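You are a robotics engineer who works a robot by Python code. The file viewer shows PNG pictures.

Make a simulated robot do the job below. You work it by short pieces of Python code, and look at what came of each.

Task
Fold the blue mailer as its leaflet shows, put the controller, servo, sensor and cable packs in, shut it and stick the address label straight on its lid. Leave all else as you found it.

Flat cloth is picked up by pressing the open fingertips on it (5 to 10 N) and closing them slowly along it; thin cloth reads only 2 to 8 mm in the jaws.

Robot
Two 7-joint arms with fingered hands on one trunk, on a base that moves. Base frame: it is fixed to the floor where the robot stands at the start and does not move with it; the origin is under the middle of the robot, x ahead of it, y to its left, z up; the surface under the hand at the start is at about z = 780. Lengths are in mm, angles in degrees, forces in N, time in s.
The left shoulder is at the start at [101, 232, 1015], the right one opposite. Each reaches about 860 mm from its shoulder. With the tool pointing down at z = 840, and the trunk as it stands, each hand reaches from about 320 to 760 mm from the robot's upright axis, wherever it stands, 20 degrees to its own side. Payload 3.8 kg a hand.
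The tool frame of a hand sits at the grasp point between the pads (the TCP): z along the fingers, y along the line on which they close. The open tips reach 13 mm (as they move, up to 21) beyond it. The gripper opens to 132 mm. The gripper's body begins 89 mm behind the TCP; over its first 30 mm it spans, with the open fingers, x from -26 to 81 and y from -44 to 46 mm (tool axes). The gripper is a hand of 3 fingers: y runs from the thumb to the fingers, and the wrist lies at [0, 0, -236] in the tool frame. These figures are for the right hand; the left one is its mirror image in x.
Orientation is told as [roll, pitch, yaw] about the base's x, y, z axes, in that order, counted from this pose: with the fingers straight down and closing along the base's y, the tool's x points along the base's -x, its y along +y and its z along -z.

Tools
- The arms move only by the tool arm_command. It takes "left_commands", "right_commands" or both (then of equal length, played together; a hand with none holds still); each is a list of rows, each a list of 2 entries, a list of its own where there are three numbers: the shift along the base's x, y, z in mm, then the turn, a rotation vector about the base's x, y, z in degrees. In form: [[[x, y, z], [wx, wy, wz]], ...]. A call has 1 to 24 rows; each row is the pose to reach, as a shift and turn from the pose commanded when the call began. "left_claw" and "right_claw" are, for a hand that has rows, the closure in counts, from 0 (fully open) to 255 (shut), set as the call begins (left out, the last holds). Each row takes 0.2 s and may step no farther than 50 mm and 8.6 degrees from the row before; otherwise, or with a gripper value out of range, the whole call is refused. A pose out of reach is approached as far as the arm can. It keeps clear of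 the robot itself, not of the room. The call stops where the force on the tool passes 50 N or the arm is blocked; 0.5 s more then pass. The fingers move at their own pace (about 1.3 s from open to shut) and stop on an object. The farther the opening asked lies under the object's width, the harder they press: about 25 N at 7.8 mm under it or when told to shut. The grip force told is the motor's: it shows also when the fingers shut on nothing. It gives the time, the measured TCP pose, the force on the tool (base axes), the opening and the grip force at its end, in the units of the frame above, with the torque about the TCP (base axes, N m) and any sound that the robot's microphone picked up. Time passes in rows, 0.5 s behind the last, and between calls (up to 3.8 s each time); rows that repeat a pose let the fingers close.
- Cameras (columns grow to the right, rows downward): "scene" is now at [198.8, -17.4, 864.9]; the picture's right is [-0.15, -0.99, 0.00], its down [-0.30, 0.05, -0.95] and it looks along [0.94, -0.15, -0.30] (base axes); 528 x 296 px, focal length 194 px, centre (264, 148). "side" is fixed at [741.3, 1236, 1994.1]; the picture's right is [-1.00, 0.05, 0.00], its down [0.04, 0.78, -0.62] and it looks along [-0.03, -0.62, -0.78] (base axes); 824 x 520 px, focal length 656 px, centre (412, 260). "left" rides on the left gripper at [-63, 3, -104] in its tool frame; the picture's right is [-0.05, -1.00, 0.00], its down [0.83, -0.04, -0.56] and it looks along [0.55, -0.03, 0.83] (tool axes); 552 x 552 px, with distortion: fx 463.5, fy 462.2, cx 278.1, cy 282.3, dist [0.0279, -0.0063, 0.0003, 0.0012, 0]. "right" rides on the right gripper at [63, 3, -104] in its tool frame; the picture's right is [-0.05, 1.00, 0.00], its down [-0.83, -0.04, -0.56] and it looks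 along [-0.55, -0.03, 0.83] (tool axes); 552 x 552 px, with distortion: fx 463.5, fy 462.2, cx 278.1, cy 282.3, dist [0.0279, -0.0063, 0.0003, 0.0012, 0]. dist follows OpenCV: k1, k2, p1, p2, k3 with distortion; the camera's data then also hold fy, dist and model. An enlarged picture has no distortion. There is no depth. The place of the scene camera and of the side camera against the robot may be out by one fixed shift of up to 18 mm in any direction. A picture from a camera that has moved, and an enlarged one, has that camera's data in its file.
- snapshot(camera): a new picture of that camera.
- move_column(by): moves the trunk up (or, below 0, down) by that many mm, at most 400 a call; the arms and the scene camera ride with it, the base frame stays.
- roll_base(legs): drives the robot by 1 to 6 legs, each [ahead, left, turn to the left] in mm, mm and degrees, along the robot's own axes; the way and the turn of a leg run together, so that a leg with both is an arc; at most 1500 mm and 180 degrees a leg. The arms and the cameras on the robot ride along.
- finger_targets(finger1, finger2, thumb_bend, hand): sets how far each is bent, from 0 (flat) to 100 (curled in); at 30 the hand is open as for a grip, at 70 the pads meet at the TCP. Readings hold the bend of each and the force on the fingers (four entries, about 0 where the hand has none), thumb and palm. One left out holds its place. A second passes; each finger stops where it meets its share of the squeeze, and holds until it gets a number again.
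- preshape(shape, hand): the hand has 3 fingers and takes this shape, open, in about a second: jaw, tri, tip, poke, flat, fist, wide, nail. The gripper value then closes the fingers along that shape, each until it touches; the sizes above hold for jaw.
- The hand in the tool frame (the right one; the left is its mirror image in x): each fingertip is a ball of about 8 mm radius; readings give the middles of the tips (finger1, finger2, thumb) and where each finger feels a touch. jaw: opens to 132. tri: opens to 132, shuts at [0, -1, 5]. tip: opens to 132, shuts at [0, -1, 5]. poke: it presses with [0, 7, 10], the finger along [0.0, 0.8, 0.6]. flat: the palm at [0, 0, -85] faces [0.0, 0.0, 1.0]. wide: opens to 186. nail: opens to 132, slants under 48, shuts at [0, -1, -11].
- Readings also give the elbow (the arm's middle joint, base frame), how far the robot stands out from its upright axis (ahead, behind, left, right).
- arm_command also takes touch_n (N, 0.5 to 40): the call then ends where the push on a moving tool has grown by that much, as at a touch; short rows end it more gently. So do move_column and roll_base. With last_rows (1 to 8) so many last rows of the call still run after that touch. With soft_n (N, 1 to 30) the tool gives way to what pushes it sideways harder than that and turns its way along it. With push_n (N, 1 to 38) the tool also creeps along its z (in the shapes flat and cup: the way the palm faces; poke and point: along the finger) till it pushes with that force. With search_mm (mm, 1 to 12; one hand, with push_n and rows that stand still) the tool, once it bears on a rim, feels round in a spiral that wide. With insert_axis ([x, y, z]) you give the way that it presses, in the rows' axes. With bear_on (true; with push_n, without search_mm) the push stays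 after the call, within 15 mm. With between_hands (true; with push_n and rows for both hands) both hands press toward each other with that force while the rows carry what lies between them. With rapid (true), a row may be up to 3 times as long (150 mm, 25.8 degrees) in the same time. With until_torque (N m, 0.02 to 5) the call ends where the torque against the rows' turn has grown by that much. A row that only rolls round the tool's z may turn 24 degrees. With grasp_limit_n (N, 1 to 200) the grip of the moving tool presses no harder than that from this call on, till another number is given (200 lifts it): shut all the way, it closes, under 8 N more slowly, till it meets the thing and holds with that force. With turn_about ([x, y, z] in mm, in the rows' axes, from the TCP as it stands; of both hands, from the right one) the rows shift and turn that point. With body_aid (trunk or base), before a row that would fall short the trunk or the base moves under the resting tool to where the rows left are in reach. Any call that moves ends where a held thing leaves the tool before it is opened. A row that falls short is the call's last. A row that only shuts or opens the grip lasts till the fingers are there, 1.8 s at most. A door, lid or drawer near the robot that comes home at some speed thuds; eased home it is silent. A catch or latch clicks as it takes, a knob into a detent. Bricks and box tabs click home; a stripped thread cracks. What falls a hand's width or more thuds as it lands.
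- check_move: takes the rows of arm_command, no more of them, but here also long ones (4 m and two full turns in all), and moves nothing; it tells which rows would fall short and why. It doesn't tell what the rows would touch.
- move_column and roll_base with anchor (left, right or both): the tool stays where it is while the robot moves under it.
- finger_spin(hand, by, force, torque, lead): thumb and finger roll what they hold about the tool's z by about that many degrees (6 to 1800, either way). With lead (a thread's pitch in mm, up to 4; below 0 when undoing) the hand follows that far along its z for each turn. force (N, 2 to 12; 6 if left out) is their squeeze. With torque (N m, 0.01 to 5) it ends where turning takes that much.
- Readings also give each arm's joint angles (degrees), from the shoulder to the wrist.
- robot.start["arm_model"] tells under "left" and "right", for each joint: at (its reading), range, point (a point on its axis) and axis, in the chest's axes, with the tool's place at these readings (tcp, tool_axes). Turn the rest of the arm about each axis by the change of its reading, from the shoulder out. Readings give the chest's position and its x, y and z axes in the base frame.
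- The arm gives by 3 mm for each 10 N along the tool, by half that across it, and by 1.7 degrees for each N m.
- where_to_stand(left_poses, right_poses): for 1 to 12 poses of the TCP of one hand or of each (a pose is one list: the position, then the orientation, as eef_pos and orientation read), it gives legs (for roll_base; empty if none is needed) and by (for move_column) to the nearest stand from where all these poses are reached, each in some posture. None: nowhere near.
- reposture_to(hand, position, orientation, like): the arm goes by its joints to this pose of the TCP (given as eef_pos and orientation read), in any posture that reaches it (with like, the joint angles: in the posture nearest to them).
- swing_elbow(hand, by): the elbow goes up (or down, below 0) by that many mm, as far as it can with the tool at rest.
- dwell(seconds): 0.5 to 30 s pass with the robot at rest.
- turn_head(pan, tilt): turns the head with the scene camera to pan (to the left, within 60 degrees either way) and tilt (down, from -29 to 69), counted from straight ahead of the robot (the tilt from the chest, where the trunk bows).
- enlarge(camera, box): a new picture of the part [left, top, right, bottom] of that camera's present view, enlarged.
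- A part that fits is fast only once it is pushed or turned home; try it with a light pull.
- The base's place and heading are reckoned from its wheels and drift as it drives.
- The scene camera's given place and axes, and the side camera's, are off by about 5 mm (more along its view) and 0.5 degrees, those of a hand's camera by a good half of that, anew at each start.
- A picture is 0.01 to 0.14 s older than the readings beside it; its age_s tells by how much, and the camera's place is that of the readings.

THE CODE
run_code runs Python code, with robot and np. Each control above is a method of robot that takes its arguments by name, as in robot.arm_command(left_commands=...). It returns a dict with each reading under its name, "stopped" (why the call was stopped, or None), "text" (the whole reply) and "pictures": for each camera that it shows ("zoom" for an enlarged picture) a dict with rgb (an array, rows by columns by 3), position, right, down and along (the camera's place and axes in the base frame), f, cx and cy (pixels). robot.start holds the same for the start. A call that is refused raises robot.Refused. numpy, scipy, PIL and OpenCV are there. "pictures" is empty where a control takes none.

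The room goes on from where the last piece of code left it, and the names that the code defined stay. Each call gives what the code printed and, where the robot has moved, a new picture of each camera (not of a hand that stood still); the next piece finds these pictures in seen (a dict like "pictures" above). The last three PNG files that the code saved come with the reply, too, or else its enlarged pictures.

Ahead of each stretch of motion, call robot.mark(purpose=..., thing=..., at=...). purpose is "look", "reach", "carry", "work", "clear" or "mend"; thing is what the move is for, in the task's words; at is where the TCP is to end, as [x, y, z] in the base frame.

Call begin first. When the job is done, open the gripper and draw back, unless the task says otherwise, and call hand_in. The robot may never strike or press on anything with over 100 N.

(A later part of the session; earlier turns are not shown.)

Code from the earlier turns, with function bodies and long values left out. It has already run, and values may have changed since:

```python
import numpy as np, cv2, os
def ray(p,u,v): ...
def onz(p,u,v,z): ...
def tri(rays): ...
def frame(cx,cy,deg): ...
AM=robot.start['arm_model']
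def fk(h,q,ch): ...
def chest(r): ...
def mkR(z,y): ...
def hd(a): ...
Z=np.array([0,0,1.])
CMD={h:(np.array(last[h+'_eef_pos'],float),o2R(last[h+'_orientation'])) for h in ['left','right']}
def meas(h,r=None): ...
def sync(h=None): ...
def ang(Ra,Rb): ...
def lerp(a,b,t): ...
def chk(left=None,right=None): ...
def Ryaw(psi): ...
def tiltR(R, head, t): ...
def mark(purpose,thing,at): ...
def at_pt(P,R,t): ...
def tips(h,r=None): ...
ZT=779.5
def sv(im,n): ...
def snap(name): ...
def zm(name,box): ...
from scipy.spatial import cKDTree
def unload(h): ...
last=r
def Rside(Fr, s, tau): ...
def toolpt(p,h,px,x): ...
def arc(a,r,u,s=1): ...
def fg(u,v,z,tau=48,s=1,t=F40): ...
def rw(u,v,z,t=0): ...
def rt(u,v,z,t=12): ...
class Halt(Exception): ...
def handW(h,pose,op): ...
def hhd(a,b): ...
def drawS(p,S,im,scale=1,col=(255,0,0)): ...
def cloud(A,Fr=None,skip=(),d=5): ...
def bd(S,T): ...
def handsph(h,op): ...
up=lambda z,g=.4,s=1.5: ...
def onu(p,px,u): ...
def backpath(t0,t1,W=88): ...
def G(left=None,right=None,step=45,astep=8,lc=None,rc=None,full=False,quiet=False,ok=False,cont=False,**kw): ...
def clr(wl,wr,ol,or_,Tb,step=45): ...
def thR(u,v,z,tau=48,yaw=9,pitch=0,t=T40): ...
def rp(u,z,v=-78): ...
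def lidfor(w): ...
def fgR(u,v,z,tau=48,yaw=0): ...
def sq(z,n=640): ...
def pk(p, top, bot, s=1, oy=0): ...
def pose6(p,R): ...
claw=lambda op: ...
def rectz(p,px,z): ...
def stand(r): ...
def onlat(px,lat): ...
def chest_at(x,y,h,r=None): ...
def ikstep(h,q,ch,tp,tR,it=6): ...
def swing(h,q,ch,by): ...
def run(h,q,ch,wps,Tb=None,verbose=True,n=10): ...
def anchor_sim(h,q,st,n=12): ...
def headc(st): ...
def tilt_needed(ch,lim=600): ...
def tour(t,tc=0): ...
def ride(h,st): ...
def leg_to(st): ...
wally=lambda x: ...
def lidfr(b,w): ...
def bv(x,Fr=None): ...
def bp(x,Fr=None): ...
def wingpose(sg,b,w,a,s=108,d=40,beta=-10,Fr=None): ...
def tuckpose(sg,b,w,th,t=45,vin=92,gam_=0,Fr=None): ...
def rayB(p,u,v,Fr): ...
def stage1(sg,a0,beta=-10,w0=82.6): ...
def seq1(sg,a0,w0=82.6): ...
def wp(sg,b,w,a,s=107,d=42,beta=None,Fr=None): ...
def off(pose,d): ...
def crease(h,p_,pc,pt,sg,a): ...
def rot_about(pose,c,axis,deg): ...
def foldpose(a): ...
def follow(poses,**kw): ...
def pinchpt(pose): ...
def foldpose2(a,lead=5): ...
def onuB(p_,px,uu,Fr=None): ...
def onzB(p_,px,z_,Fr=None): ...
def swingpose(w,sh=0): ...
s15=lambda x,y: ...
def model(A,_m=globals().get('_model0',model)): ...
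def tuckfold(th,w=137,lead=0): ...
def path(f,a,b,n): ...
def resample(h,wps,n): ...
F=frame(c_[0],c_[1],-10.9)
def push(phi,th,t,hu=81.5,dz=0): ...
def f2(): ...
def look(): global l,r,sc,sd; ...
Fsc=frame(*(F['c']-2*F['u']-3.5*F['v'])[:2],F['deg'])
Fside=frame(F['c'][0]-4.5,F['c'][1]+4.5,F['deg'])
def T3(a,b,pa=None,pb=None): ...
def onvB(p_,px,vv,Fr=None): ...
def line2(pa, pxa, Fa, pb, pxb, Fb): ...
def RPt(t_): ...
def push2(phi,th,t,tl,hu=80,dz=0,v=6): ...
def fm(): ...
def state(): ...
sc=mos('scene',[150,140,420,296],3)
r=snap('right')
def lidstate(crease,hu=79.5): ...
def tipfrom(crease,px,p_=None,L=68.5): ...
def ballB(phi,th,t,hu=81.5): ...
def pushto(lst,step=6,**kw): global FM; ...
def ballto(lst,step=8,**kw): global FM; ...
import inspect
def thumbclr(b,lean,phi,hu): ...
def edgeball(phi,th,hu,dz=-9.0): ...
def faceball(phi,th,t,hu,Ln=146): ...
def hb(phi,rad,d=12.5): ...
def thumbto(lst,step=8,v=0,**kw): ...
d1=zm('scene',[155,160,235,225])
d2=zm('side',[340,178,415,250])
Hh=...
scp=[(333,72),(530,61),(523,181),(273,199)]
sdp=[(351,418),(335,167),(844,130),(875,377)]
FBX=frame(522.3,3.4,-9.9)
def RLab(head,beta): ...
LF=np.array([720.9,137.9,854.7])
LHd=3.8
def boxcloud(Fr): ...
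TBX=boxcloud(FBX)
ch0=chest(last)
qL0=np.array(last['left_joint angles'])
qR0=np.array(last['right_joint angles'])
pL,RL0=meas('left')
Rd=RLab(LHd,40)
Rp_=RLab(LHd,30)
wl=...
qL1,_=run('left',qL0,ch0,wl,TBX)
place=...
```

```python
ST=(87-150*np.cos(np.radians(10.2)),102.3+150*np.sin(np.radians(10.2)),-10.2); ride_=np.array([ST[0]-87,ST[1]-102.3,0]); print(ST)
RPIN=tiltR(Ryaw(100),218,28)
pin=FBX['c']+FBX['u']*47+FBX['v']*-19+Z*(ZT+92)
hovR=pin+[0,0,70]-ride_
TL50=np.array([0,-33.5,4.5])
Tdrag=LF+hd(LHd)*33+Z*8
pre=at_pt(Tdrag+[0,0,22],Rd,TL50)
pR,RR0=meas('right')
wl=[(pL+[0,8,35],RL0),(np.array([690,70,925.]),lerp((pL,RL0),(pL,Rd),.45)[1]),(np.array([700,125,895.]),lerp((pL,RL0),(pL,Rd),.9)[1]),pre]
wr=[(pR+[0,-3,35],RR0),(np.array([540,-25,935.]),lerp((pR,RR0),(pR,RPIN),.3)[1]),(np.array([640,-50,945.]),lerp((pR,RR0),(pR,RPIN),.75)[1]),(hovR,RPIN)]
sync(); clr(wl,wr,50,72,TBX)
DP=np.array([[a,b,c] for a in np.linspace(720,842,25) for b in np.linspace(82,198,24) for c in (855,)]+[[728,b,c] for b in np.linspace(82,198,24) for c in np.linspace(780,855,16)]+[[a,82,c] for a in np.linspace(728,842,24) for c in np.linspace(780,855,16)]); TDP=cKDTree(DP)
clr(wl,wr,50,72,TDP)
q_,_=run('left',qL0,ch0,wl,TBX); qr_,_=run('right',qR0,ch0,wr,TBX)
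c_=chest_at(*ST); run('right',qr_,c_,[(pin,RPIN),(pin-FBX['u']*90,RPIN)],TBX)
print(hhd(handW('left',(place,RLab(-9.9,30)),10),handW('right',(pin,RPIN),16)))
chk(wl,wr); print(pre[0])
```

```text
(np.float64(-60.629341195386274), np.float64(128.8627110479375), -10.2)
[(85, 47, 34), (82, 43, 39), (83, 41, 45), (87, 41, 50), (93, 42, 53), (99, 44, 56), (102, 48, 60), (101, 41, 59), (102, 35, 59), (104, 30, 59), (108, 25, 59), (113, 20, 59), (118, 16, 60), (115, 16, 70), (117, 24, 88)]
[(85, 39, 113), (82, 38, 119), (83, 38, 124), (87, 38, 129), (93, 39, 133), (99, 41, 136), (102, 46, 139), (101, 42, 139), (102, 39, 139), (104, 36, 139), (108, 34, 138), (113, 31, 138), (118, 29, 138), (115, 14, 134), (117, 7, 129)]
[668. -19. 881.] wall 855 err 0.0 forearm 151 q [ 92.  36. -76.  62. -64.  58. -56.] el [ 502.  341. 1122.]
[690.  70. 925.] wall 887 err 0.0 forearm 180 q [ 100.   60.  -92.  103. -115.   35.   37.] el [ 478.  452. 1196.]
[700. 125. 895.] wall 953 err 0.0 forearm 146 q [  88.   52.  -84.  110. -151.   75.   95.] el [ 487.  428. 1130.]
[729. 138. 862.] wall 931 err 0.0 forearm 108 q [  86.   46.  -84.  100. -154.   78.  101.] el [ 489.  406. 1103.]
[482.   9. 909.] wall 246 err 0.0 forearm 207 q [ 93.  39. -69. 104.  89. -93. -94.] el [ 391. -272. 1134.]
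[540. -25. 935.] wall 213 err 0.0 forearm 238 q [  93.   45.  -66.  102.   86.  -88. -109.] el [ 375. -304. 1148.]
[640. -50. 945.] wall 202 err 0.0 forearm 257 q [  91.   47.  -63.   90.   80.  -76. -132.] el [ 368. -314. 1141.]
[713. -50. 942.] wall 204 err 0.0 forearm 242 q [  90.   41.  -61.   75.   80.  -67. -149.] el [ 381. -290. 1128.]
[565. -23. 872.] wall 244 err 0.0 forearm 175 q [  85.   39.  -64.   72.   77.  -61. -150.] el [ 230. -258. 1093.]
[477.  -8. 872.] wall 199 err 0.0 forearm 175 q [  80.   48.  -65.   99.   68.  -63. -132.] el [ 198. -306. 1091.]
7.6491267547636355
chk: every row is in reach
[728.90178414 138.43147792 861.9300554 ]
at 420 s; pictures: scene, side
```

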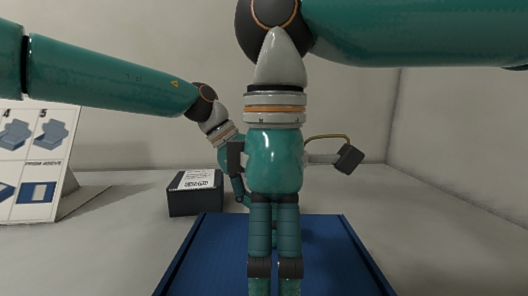

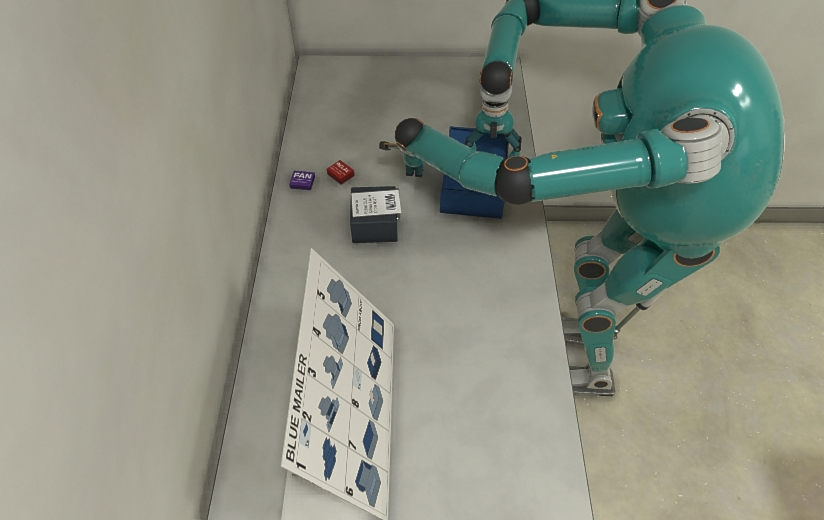

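```python
pre=at_pt(Tdrag-hd(LHd)*7+[0,0,20],Rd,TL50); wl[-1]=pre
mark('reach','address label',pre[0])
G(left=wl,right=wr,step=40,lc=claw(50),full=True,cont=True)
l=snap('left'); r=snap('right'); d2=zm('side',[340,170,440,250]); sd=zm('side',[420,115,525,230])
sv(up(l,.6,1.6),'a.png'); sv(up(d2,.8,1.5),'b.png'); sv(up(sd,.55,1.5),'c.png')
```

```text
left joints allow a turn about the tool's z of: [320.0, -80.0] | right joints allow a turn about the tool's z of: [360.0, -20.0] | stops so far: 1, the hardest at 53 N
L p [721.9, 137.1, 860.2] o [-50.1, -0.3, 94.0] F [0.3, -0.5, 0.3] M [0.02, 0.0, 0.02] open 50.1 ff [0.0, 0.0, 0.1, 0.0, 0.1, 0.1] d [-0.  -0.9  0.3]
   tips [[-11.9, 31.8, 4.8], [12.5, 32.5, 4.8], [-0.3, -34.4, 3.5]] bend [55.0, 55.0, 55.0] q [84.0, 45.9, -82.4, 101.0, -154.9, 79.8, 100.9] elbow [488.5, 409.2, 1093.6]
R p [711.1, -46.2, 942.6] o [-24.0, -12.7, 103.2] F [-0.1, -0.6, -0.2] M [0.0, -0.03, -0.01] open 72.9 ff [0.0, 0.0, 0.0, 0.0, 0.0, 0.0] d [-1.9  3.8  1.1]
   tips [[12.0, 44.5, 5.5], [-12.4, 44.9, 5.0], [0.2, -46.2, 4.1]] bend [48.0, 48.0, 48.0] q [90.4, 40.3, -60.8, 73.8, 80.5, -68.5, -149.8] elbow [385.6, -284.4, 1129.1]
at 424 s; pictures: scene, right, left, side, a.png, b.png, c.png
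```

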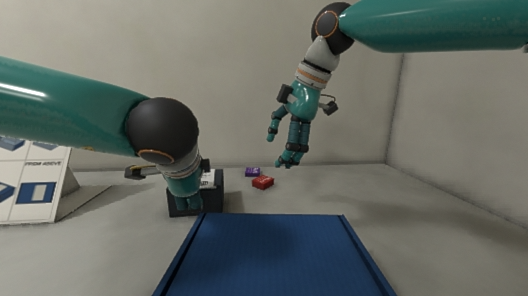

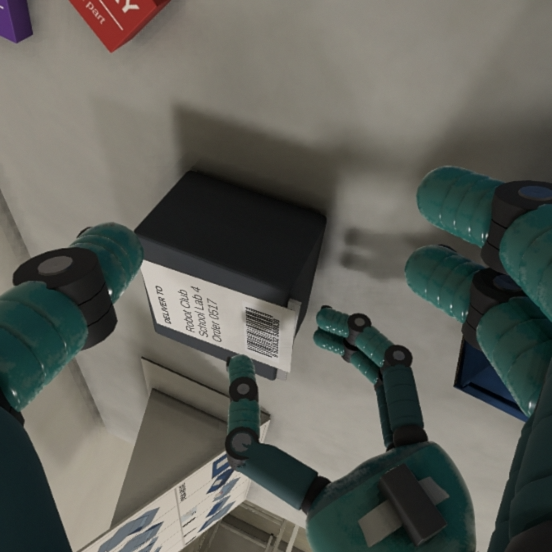

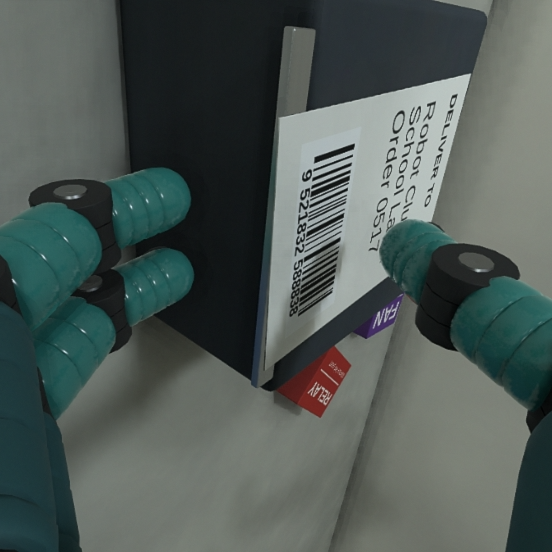

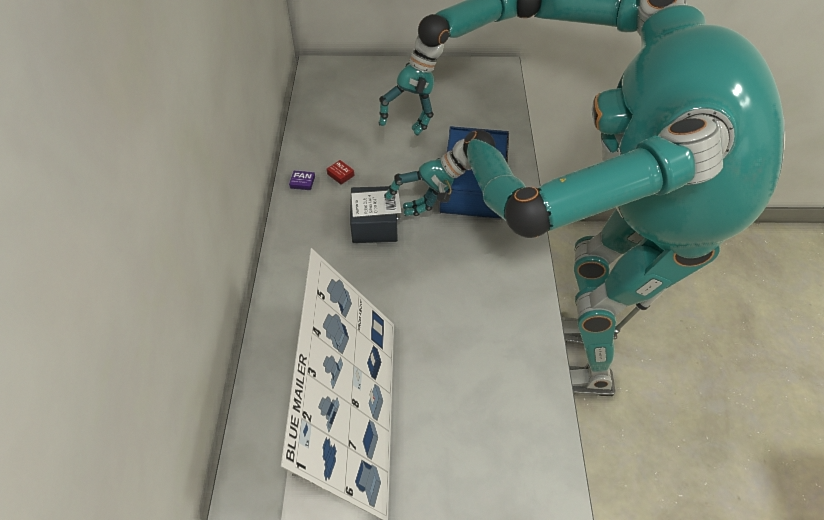

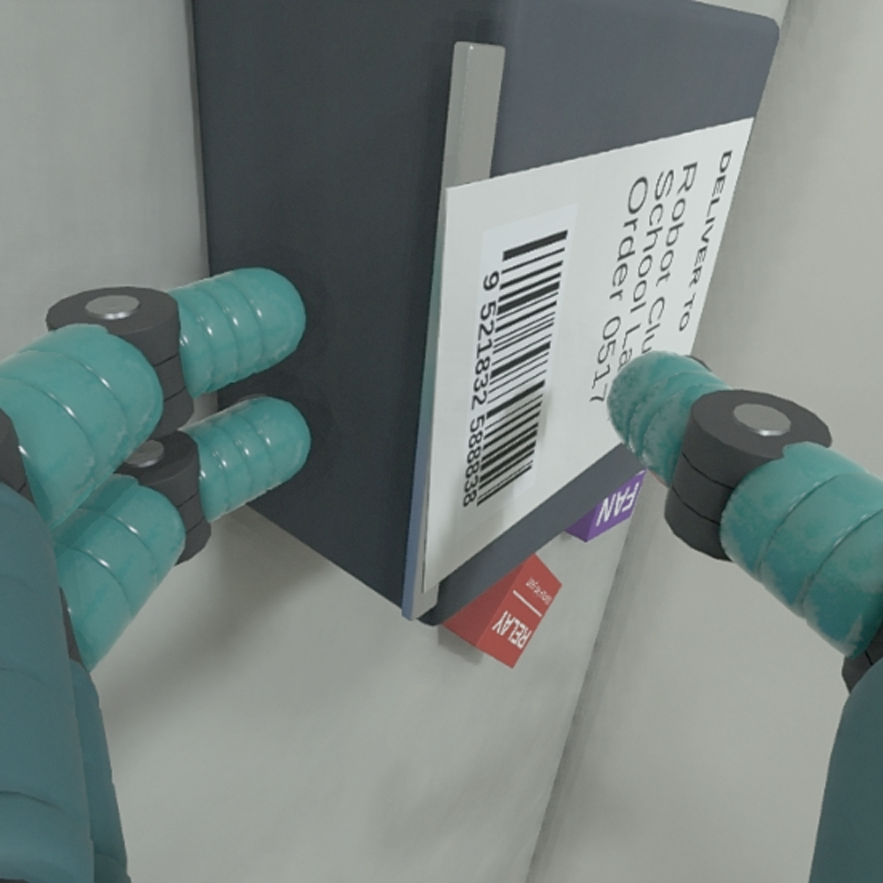

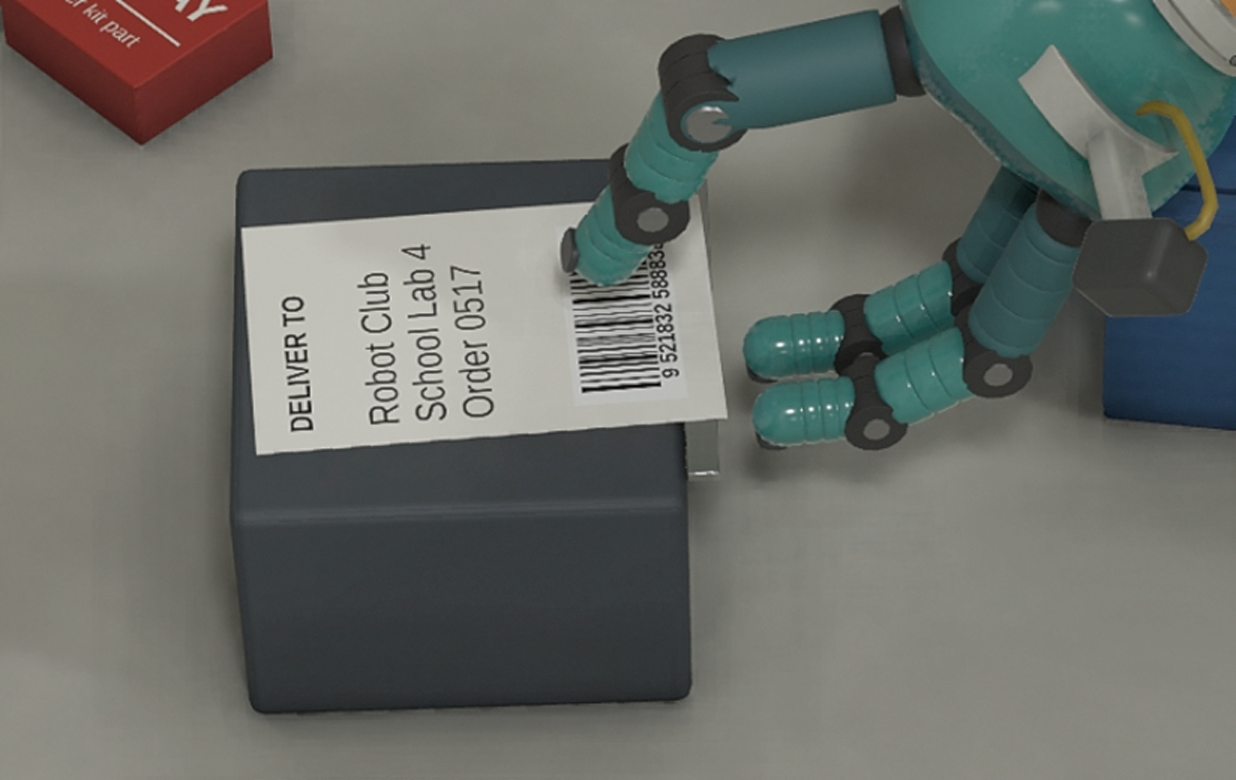

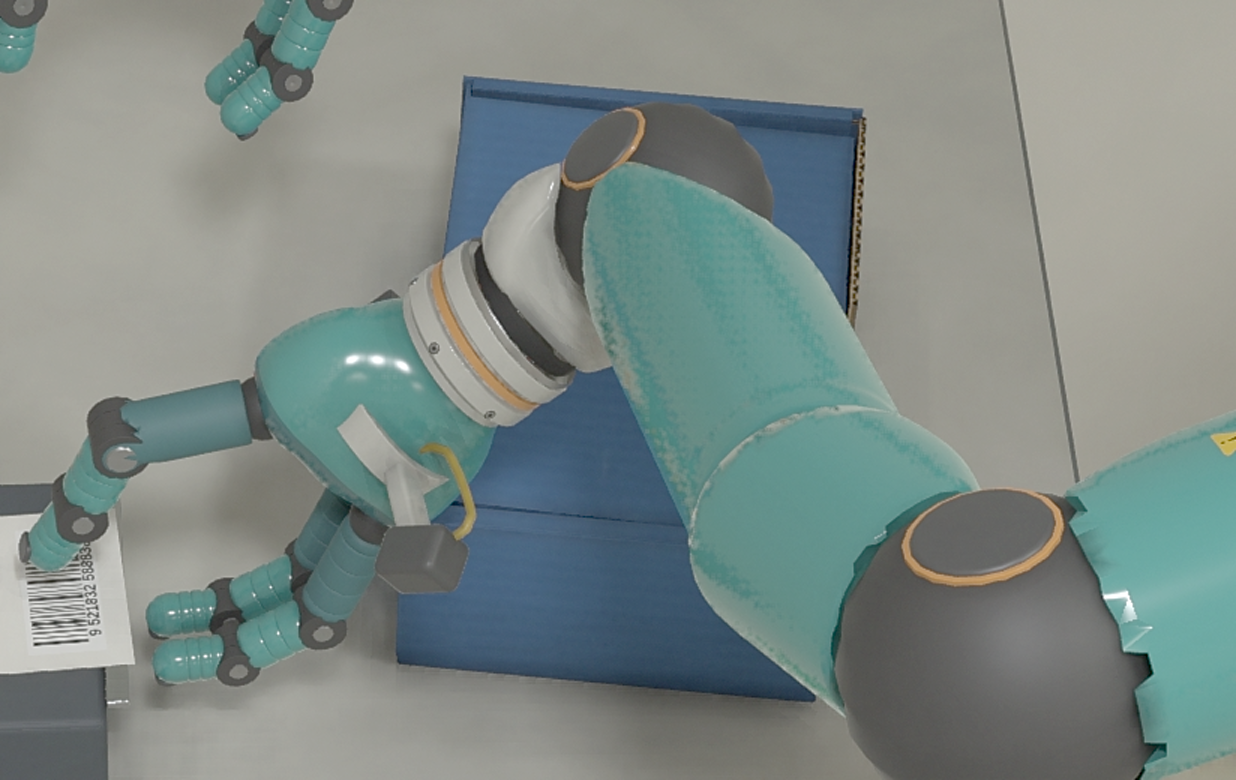

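```python
zr_=zm('right',[130,240,320,400]); sv(up(zr_,.6,1.5),'a.png')
for z_ in (852,854.7,857):
    C=[onz(l,a/1.6,b/1.6,z_) for a,b in [(447,187),(423,592),(753,118)]]
    print(z_,np.round(C,1).tolist(),np.linalg.norm(C[0]-C[1]).round(1),np.linalg.norm(C[0]-C[2]).round(1),np.degrees(np.arctan2(*(C[2]-C[0])[[1,0]])).round(1))
print(tri([ray(l,447/1.6,187/1.6),ray(r,290,372)]),tri([ray(l,423/1.6,592/1.6),ray(r,296,310)]))
print(tips('left').round(1))
print('tear bar',[onz(l,a/1.6,b/1.6,854.5).round(1) for a,b in [(468,45),(503,47),(418,612)]])
```

```text
852 [[723.8, 171.9, 852.0], [727.6, 90.6, 852.0], [846.7, 177.4, 852.0]] 81.4 123.1 2.5
854.7 [[720.4, 172.7, 854.7], [724.1, 94.5, 854.7], [838.7, 178.0, 854.7]] 78.3 118.4 2.5
857 [[717.5, 173.5, 857.0], [721.1, 97.9, 857.0], [831.8, 178.5, 857.0]] 75.7 114.4 2.5
(array([722.38887596, 172.10745947, 852.71368436]), [0.325623249785632, 0.32562324978565854]) (array([725.4282673 ,  93.19680724, 853.81374647]), [0.10758389523795653, 0.10758389523812978])
[[704.4 147.9 832.8]
 [705.6 123.6 832.1]
 [746.6 139.  884.3]]
tear bar [array([722.4, 190.4, 854.5]), array([730.3, 190.4, 854.5]), array([723.4,  89.6, 854.5])]
at 424 s; pictures: a.png
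```

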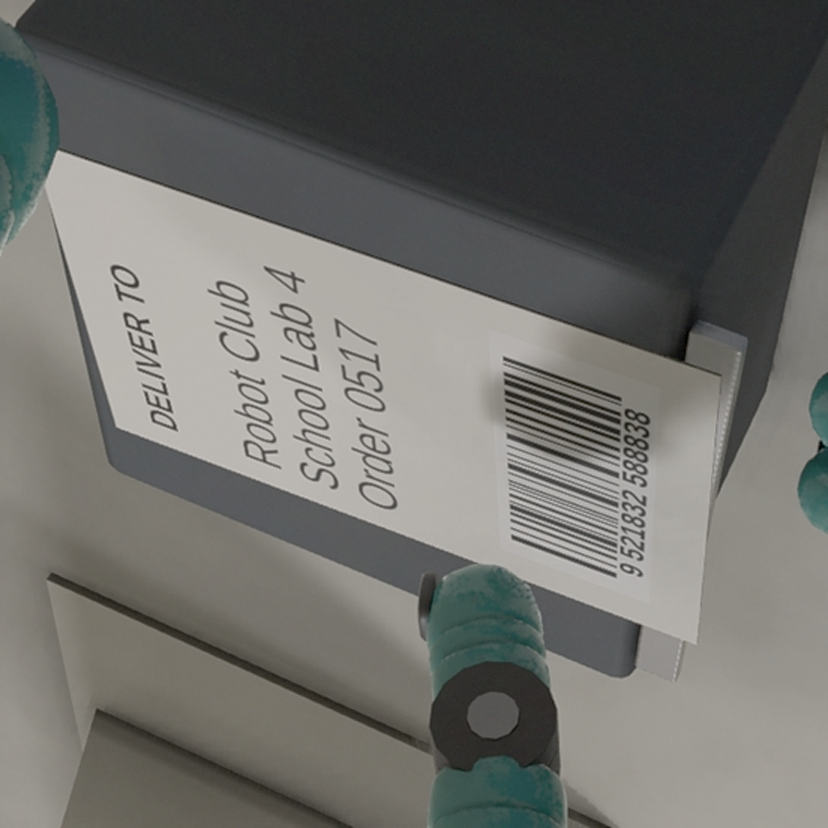

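```python
TM=np.array(last['left_fingertips'])[2]; dL=meas('left')[0]-CMD['left'][0]
LF=np.array([720.3,135.6,856]); LHd=3.2
Tdrag=LF+hd(LHd)*32+Z*8
mark('reach','address label',at_pt(Tdrag,Rd,TM)[0])
G(left=[off(at_pt(Tdrag+Z*6,Rd,TM),dL),off(at_pt(Tdrag-Z*6,Rd,TM),dL)],step=[5,2],touch_n=2,ok=True,full=True)
print(tips('left').round(1),last.get('left_touch'))
l=snap('left'); r=snap('right'); sv(np.hstack([up(l,.6,1.3),up(r,.6,1.3)]),'a.png')
```

```text
STOPPED: stopped in row 10 (left hand): the force on the tool changed by as much as was asked; the commanded pose now lies on the row's line, as far along as the tool got
left joints allow a turn about the tool's z of: [320.0, -80.0] | stops so far: 1, the hardest at 53 N | stopped in row 10 (left hand): the force on the tool changed by as much as was asked; the commanded pose now lies on the row's line, as far along as the tool got
L p [727.0, 135.7, 839.2] o [-50.1, -0.3, 93.9] F [0.1, 0.6, 1.2] M [0.02, -0.03, 0.01] open 50.5 ff [0.0, 0.0, 0.1, 0.1, 1.3, 0.0] d [0. 0. 0.]
   tips [[-11.9, 31.8, 4.8], [12.5, 32.5, 4.8], [-0.3, -35.0, 4.5]] bend [55.0, 55.0, 54.0] q [83.2, 44.3, -84.1, 97.8, -156.5, 77.5, 101.9] elbow [487.2, 398.6, 1087.0]
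R p [710.1, -45.7, 942.7] o [-24.1, -12.6, 103.1] F [0.5, 0.3, -0.4] M [0.0, -0.05, 0.0] open 72.9 ff [0.0, 0.1, 0.0, 0.1, 0.0, 0.1] d [-2.9  4.3  1.2]
   tips [[12.0, 44.5, 5.5], [-12.4, 44.9, 5.0], [0.2, -46.2, 4.1]] bend [48.0, 48.0, 48.0] q [90.5, 40.5, -60.8, 74.2, 80.3, -68.5, -149.4] elbow [380.0, -286.0, 1129.4]
[[709.5 146.6 811.8]
 [710.7 122.2 811.1]
 [752.8 137.6 863.2]] [None, None, [0.2, -29.3, 8.7]]
at 426 s; pictures: scene, left, side, a.png
```

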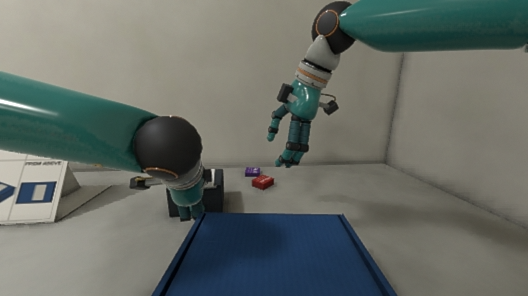

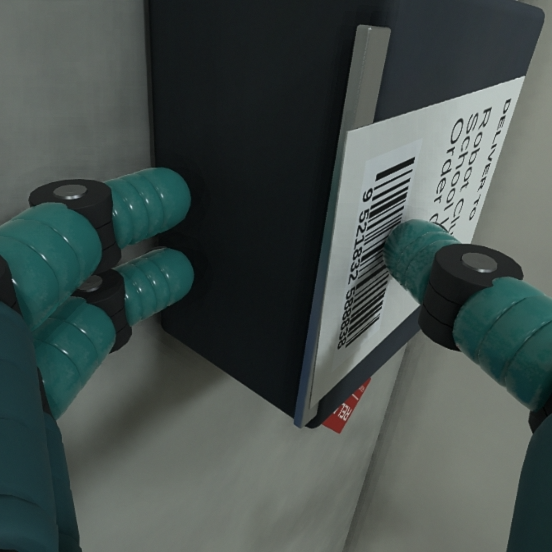

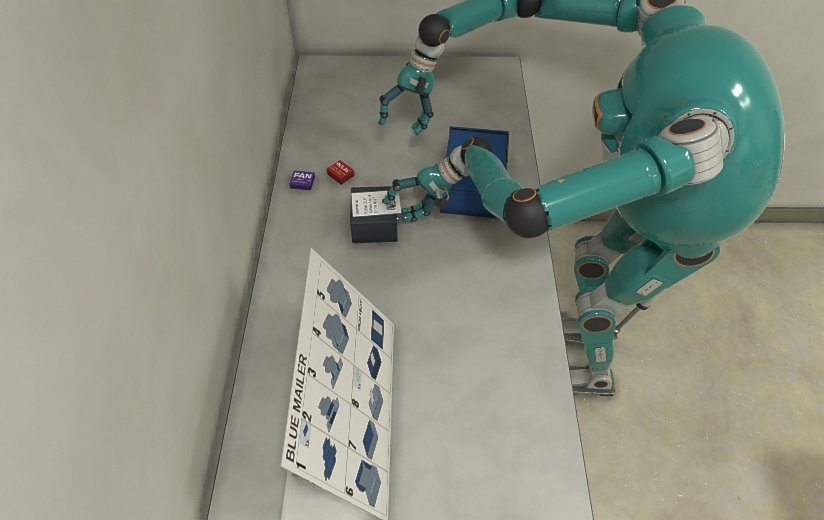

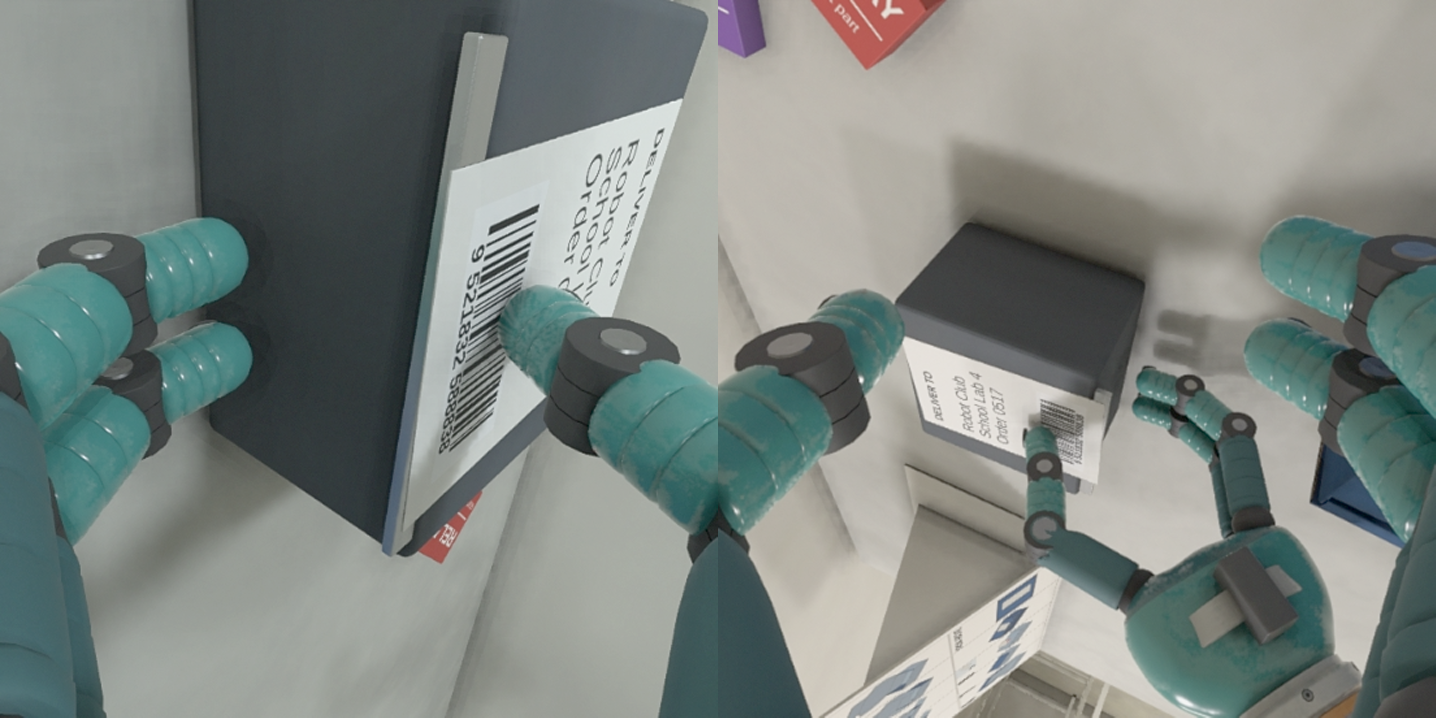

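```python
p_,R_=meas('left'); tgt=p_-hd(LHd)*27
print(bd(handW('left',(tgt,R_),50),TBX))
mark('work','address label',tgt)
try:
    G(left=[(p_-hd(LHd)*1,R_),(tgt,R_)],step=4.5,push_n=2,insert_axis=[0,0,-1],ok=True,full=True)
except robot.Refused as e: print('refused',e)
print(tips('left').round(1),last.get('left_touch'))
l=snap('left'); r=snap('right'); sv(np.hstack([up(l,.6,1.3),up(r,.6,1.3)]),'a.png'); d2=zm('side',[340,170,440,250]); sv(up(d2,.8,1.5),'b.png')
```

```text
-6.679069368393352
left joints allow a turn about the tool's z of: [320.0, -80.0] | stops so far: 1, the hardest at 53 N
L p [700.1, 135.3, 839.2] o [-50.2, -0.4, 93.9] F [1.3, 1.3, 2.2] M [0.02, 0.0, -0.03] open 50.0 ff [0.0, 0.3, 0.0, 0.0, 2.1, 0.0] d [0. 0. 0.]
   tips [[-11.9, 31.8, 4.8], [12.5, 32.5, 4.8], [0.6, -34.7, 4.0]] bend [55.0, 55.0, 55.0] q [82.2, 44.9, -84.1, 103.4, -157.8, 81.8, 104.1] elbow [483.9, 404.5, 1082.9]
R p [710.2, -45.6, 942.7] o [-24.1, -12.6, 103.1] F [0.8, 1.0, -1.0] M [0.0, 0.0, 0.0] open 72.9 ff [0.1, 0.0, 0.0, 0.1, 0.1, 0.0] d [-2.8  4.4  1.2]
   tips [[12.0, 44.5, 5.5], [-12.4, 44.9, 5.0], [0.2, -46.2, 4.1]] bend [48.0, 48.0, 48.0] q [90.5, 40.5, -60.8, 74.2, 80.3, -68.5, -149.4] elbow [380.0, -286.0, 1129.4]
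[[682.6 146.2 811.8]
 [683.9 121.9 811.1]
 [725.4 136.3 863.3]] [None, [20.9, 39.6, -74.7], [0.1, -27.6, 9.2]]
at 428 s; pictures: scene, left, side, a.png, b.png
```

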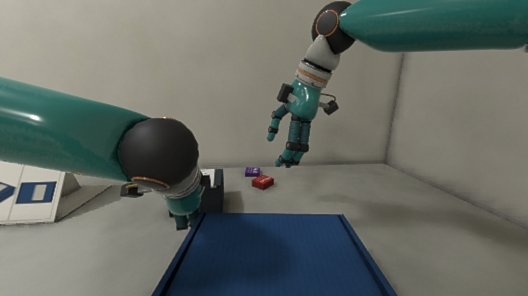

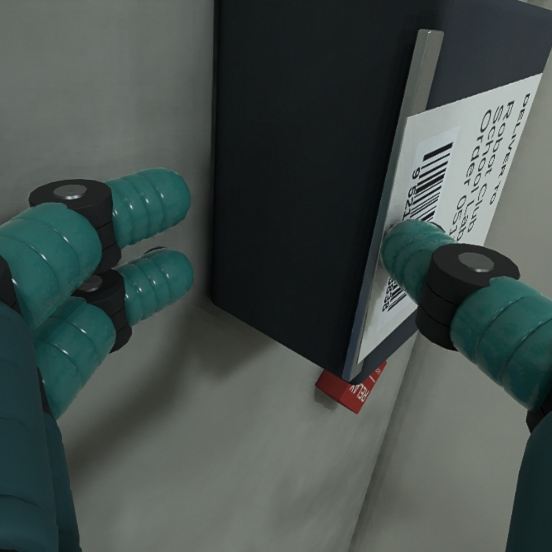

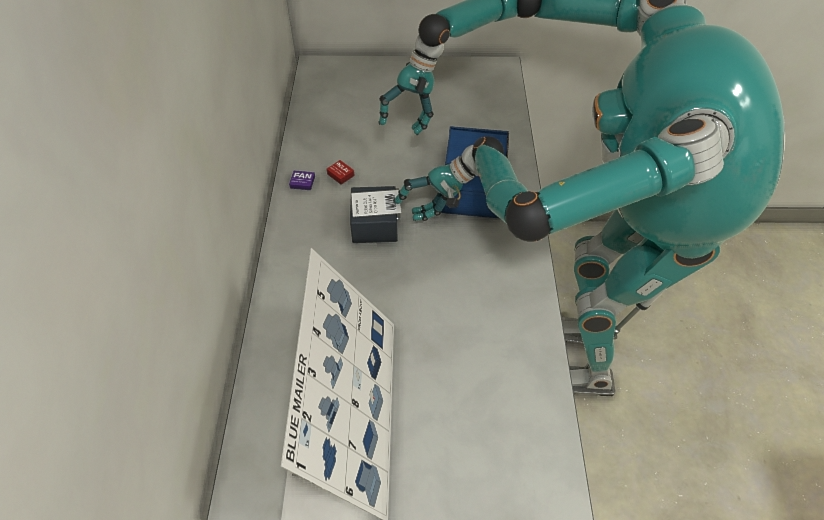

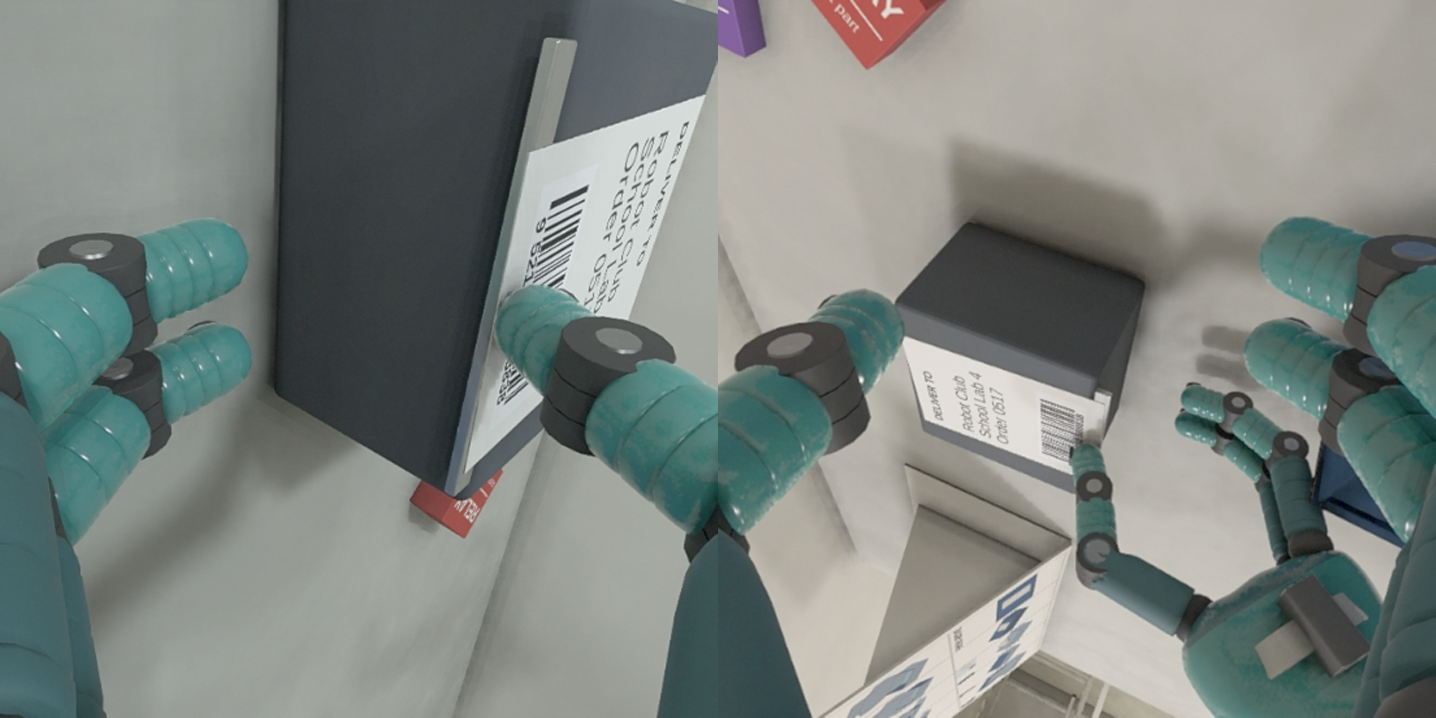

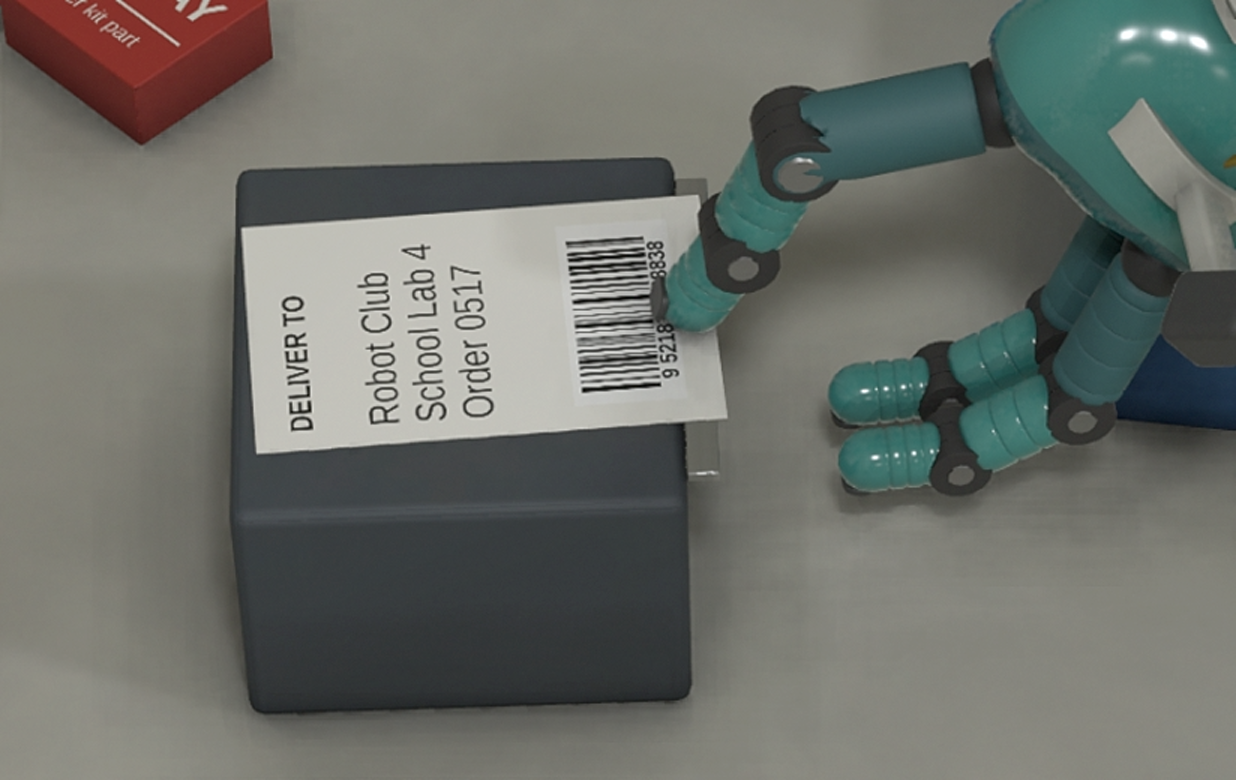

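```python
e1=zm('left',[385,80,455,150]); e2=zm('left',[330,315,400,385]); e3=zm('right',[265,290,315,340]); e4=zm('right',[130,245,190,305])
sv(np.hstack([up(e1,.7,1.4),up(e2,.6,1.4)]),'a.png'); sv(np.hstack([up(e3,.55,1.4),up(e4,.55,1.4)]),'b.png')
e5=zm('side',[345,184,370,220]); e6=zm('side',[385,184,410,220]); sv(np.vstack([up(e5,.7,1.0),up(e6,.7,1.0)]),'c.png')
```

```text
at 428 s; pictures: a.png, b.png, c.png
```

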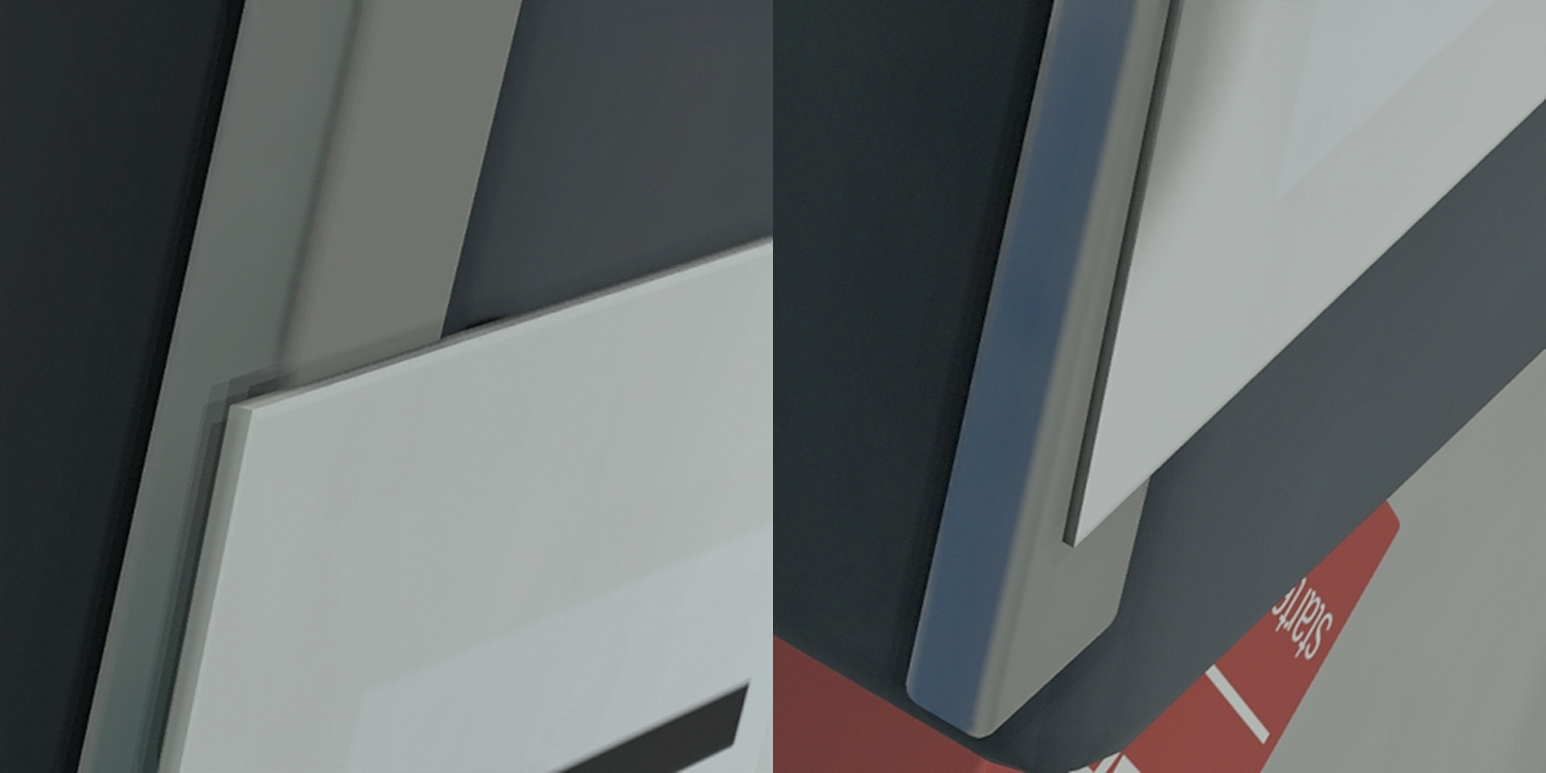

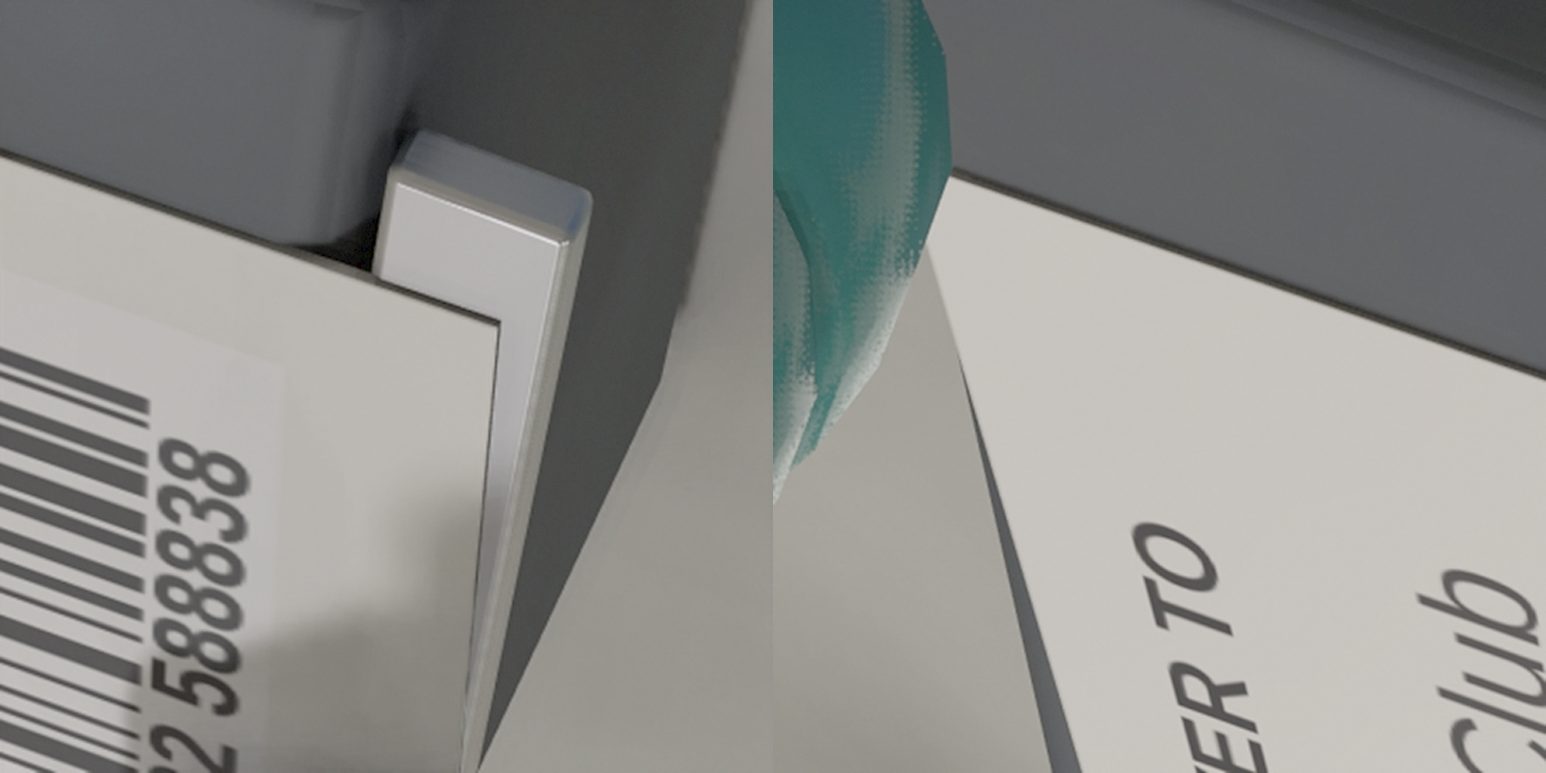

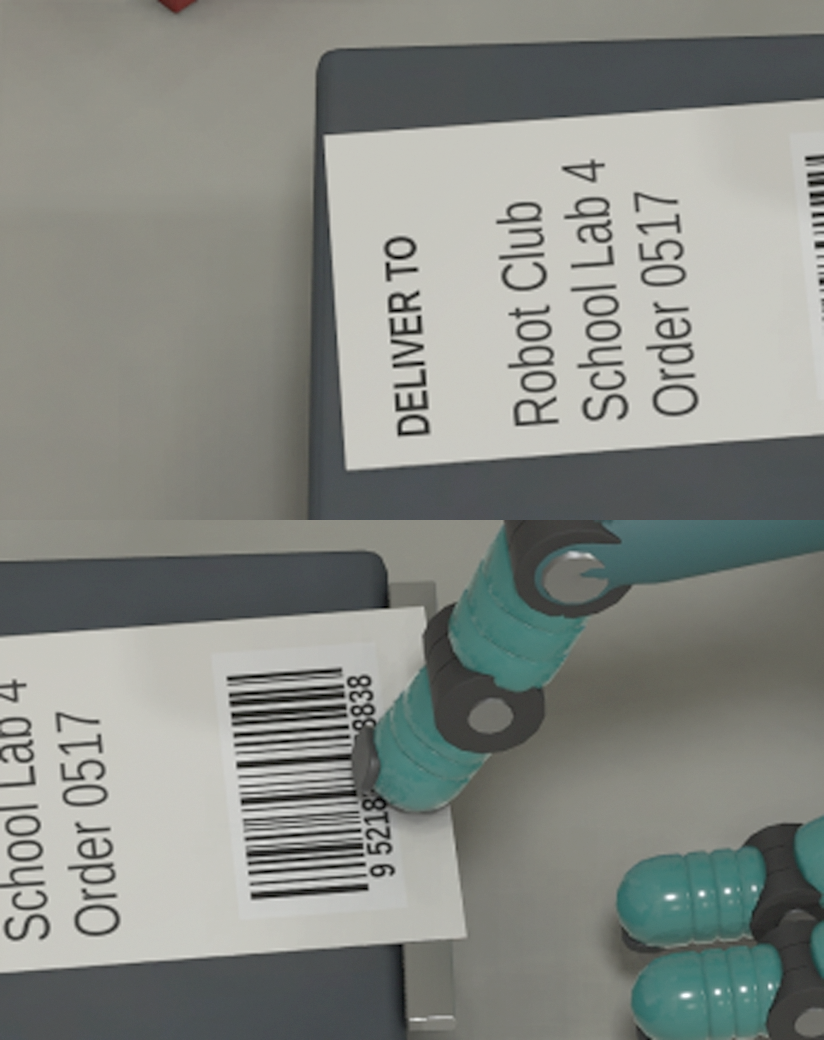

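```python
sync()
NAIL=np.array([0,-31,14.5])
for be in (70,80,87,93):
    pz=at_pt([840,141,858],RLab(3,be),NAIL); print(be,pz[0].round(),(pz[0]-236*pz[1][:,2]).round())
    chk(left=[(meas('left')[0]+[0,0,70],None),pz])
pz=at_pt([840,141,858],RLab(3,93),NAIL)
w_=robot.where_to_stand(left_poses=[pose6(*pz)]) if pose6.__code__.co_argcount==2 else robot.where_to_stand(left_poses=[pose6(pz)])
print(w_['text'][:400], stand(w_))
print('rear edge',[onz(d2,a/1.5,b/1.5,856).round(1)+[4.5,-4.5,0] for a,b in [(257,454),(241,228),(232,520),(236,180),(727,418),(719,470),(688,470)]])
```

```text
70 [806. 139. 861.] [ 725.  135. 1083.]
chk: every row is in reach
80 [807. 139. 867.] [ 766.  137. 1099.]
chk: every row is in reach
87 [808. 139. 871.] [ 796.  139. 1107.]
chk: left hand would fall short: row 2 (row 2: the arm is stretched; short by 9.0 mm and 4.0 degrees; the last pose is in reach with the trunk moved by -50.0 mm; with body_aid the robot looks for a place from which the rows are in reach)
93 [810. 139. 874.] [ 822.  140. 1110.]
chk: left hand would fall short: row 2 (row 2: the arm is stretched; short by 20.0 mm and 9.0 degrees; no clear posture reaches the last pose from here; it does with the base 100.0 mm ahead and 0.0 to the left; it does with the tool turned by [2.0, -30.0, 0.0] degrees about the base axes; with body_aid the robot looks for a place from which the rows are in reach)
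legs: [[150.0, 0.0, 0.0]]
by: -100.0 (235, 76, -10, -100.0, [[150.0, 0.0, 0.0]])
rear edge [array([831.2, 177.6, 856. ]), array([836. , 102.3, 856. ]), array([836.9, 198.5, 856. ]), array([837.4,  85.7, 856. ]), array([718.5, 170.5, 856. ]), array([721. , 187.3, 856. ]), array([728.4, 187. , 856. ])]
at 428 s; pictures: scene, side
```

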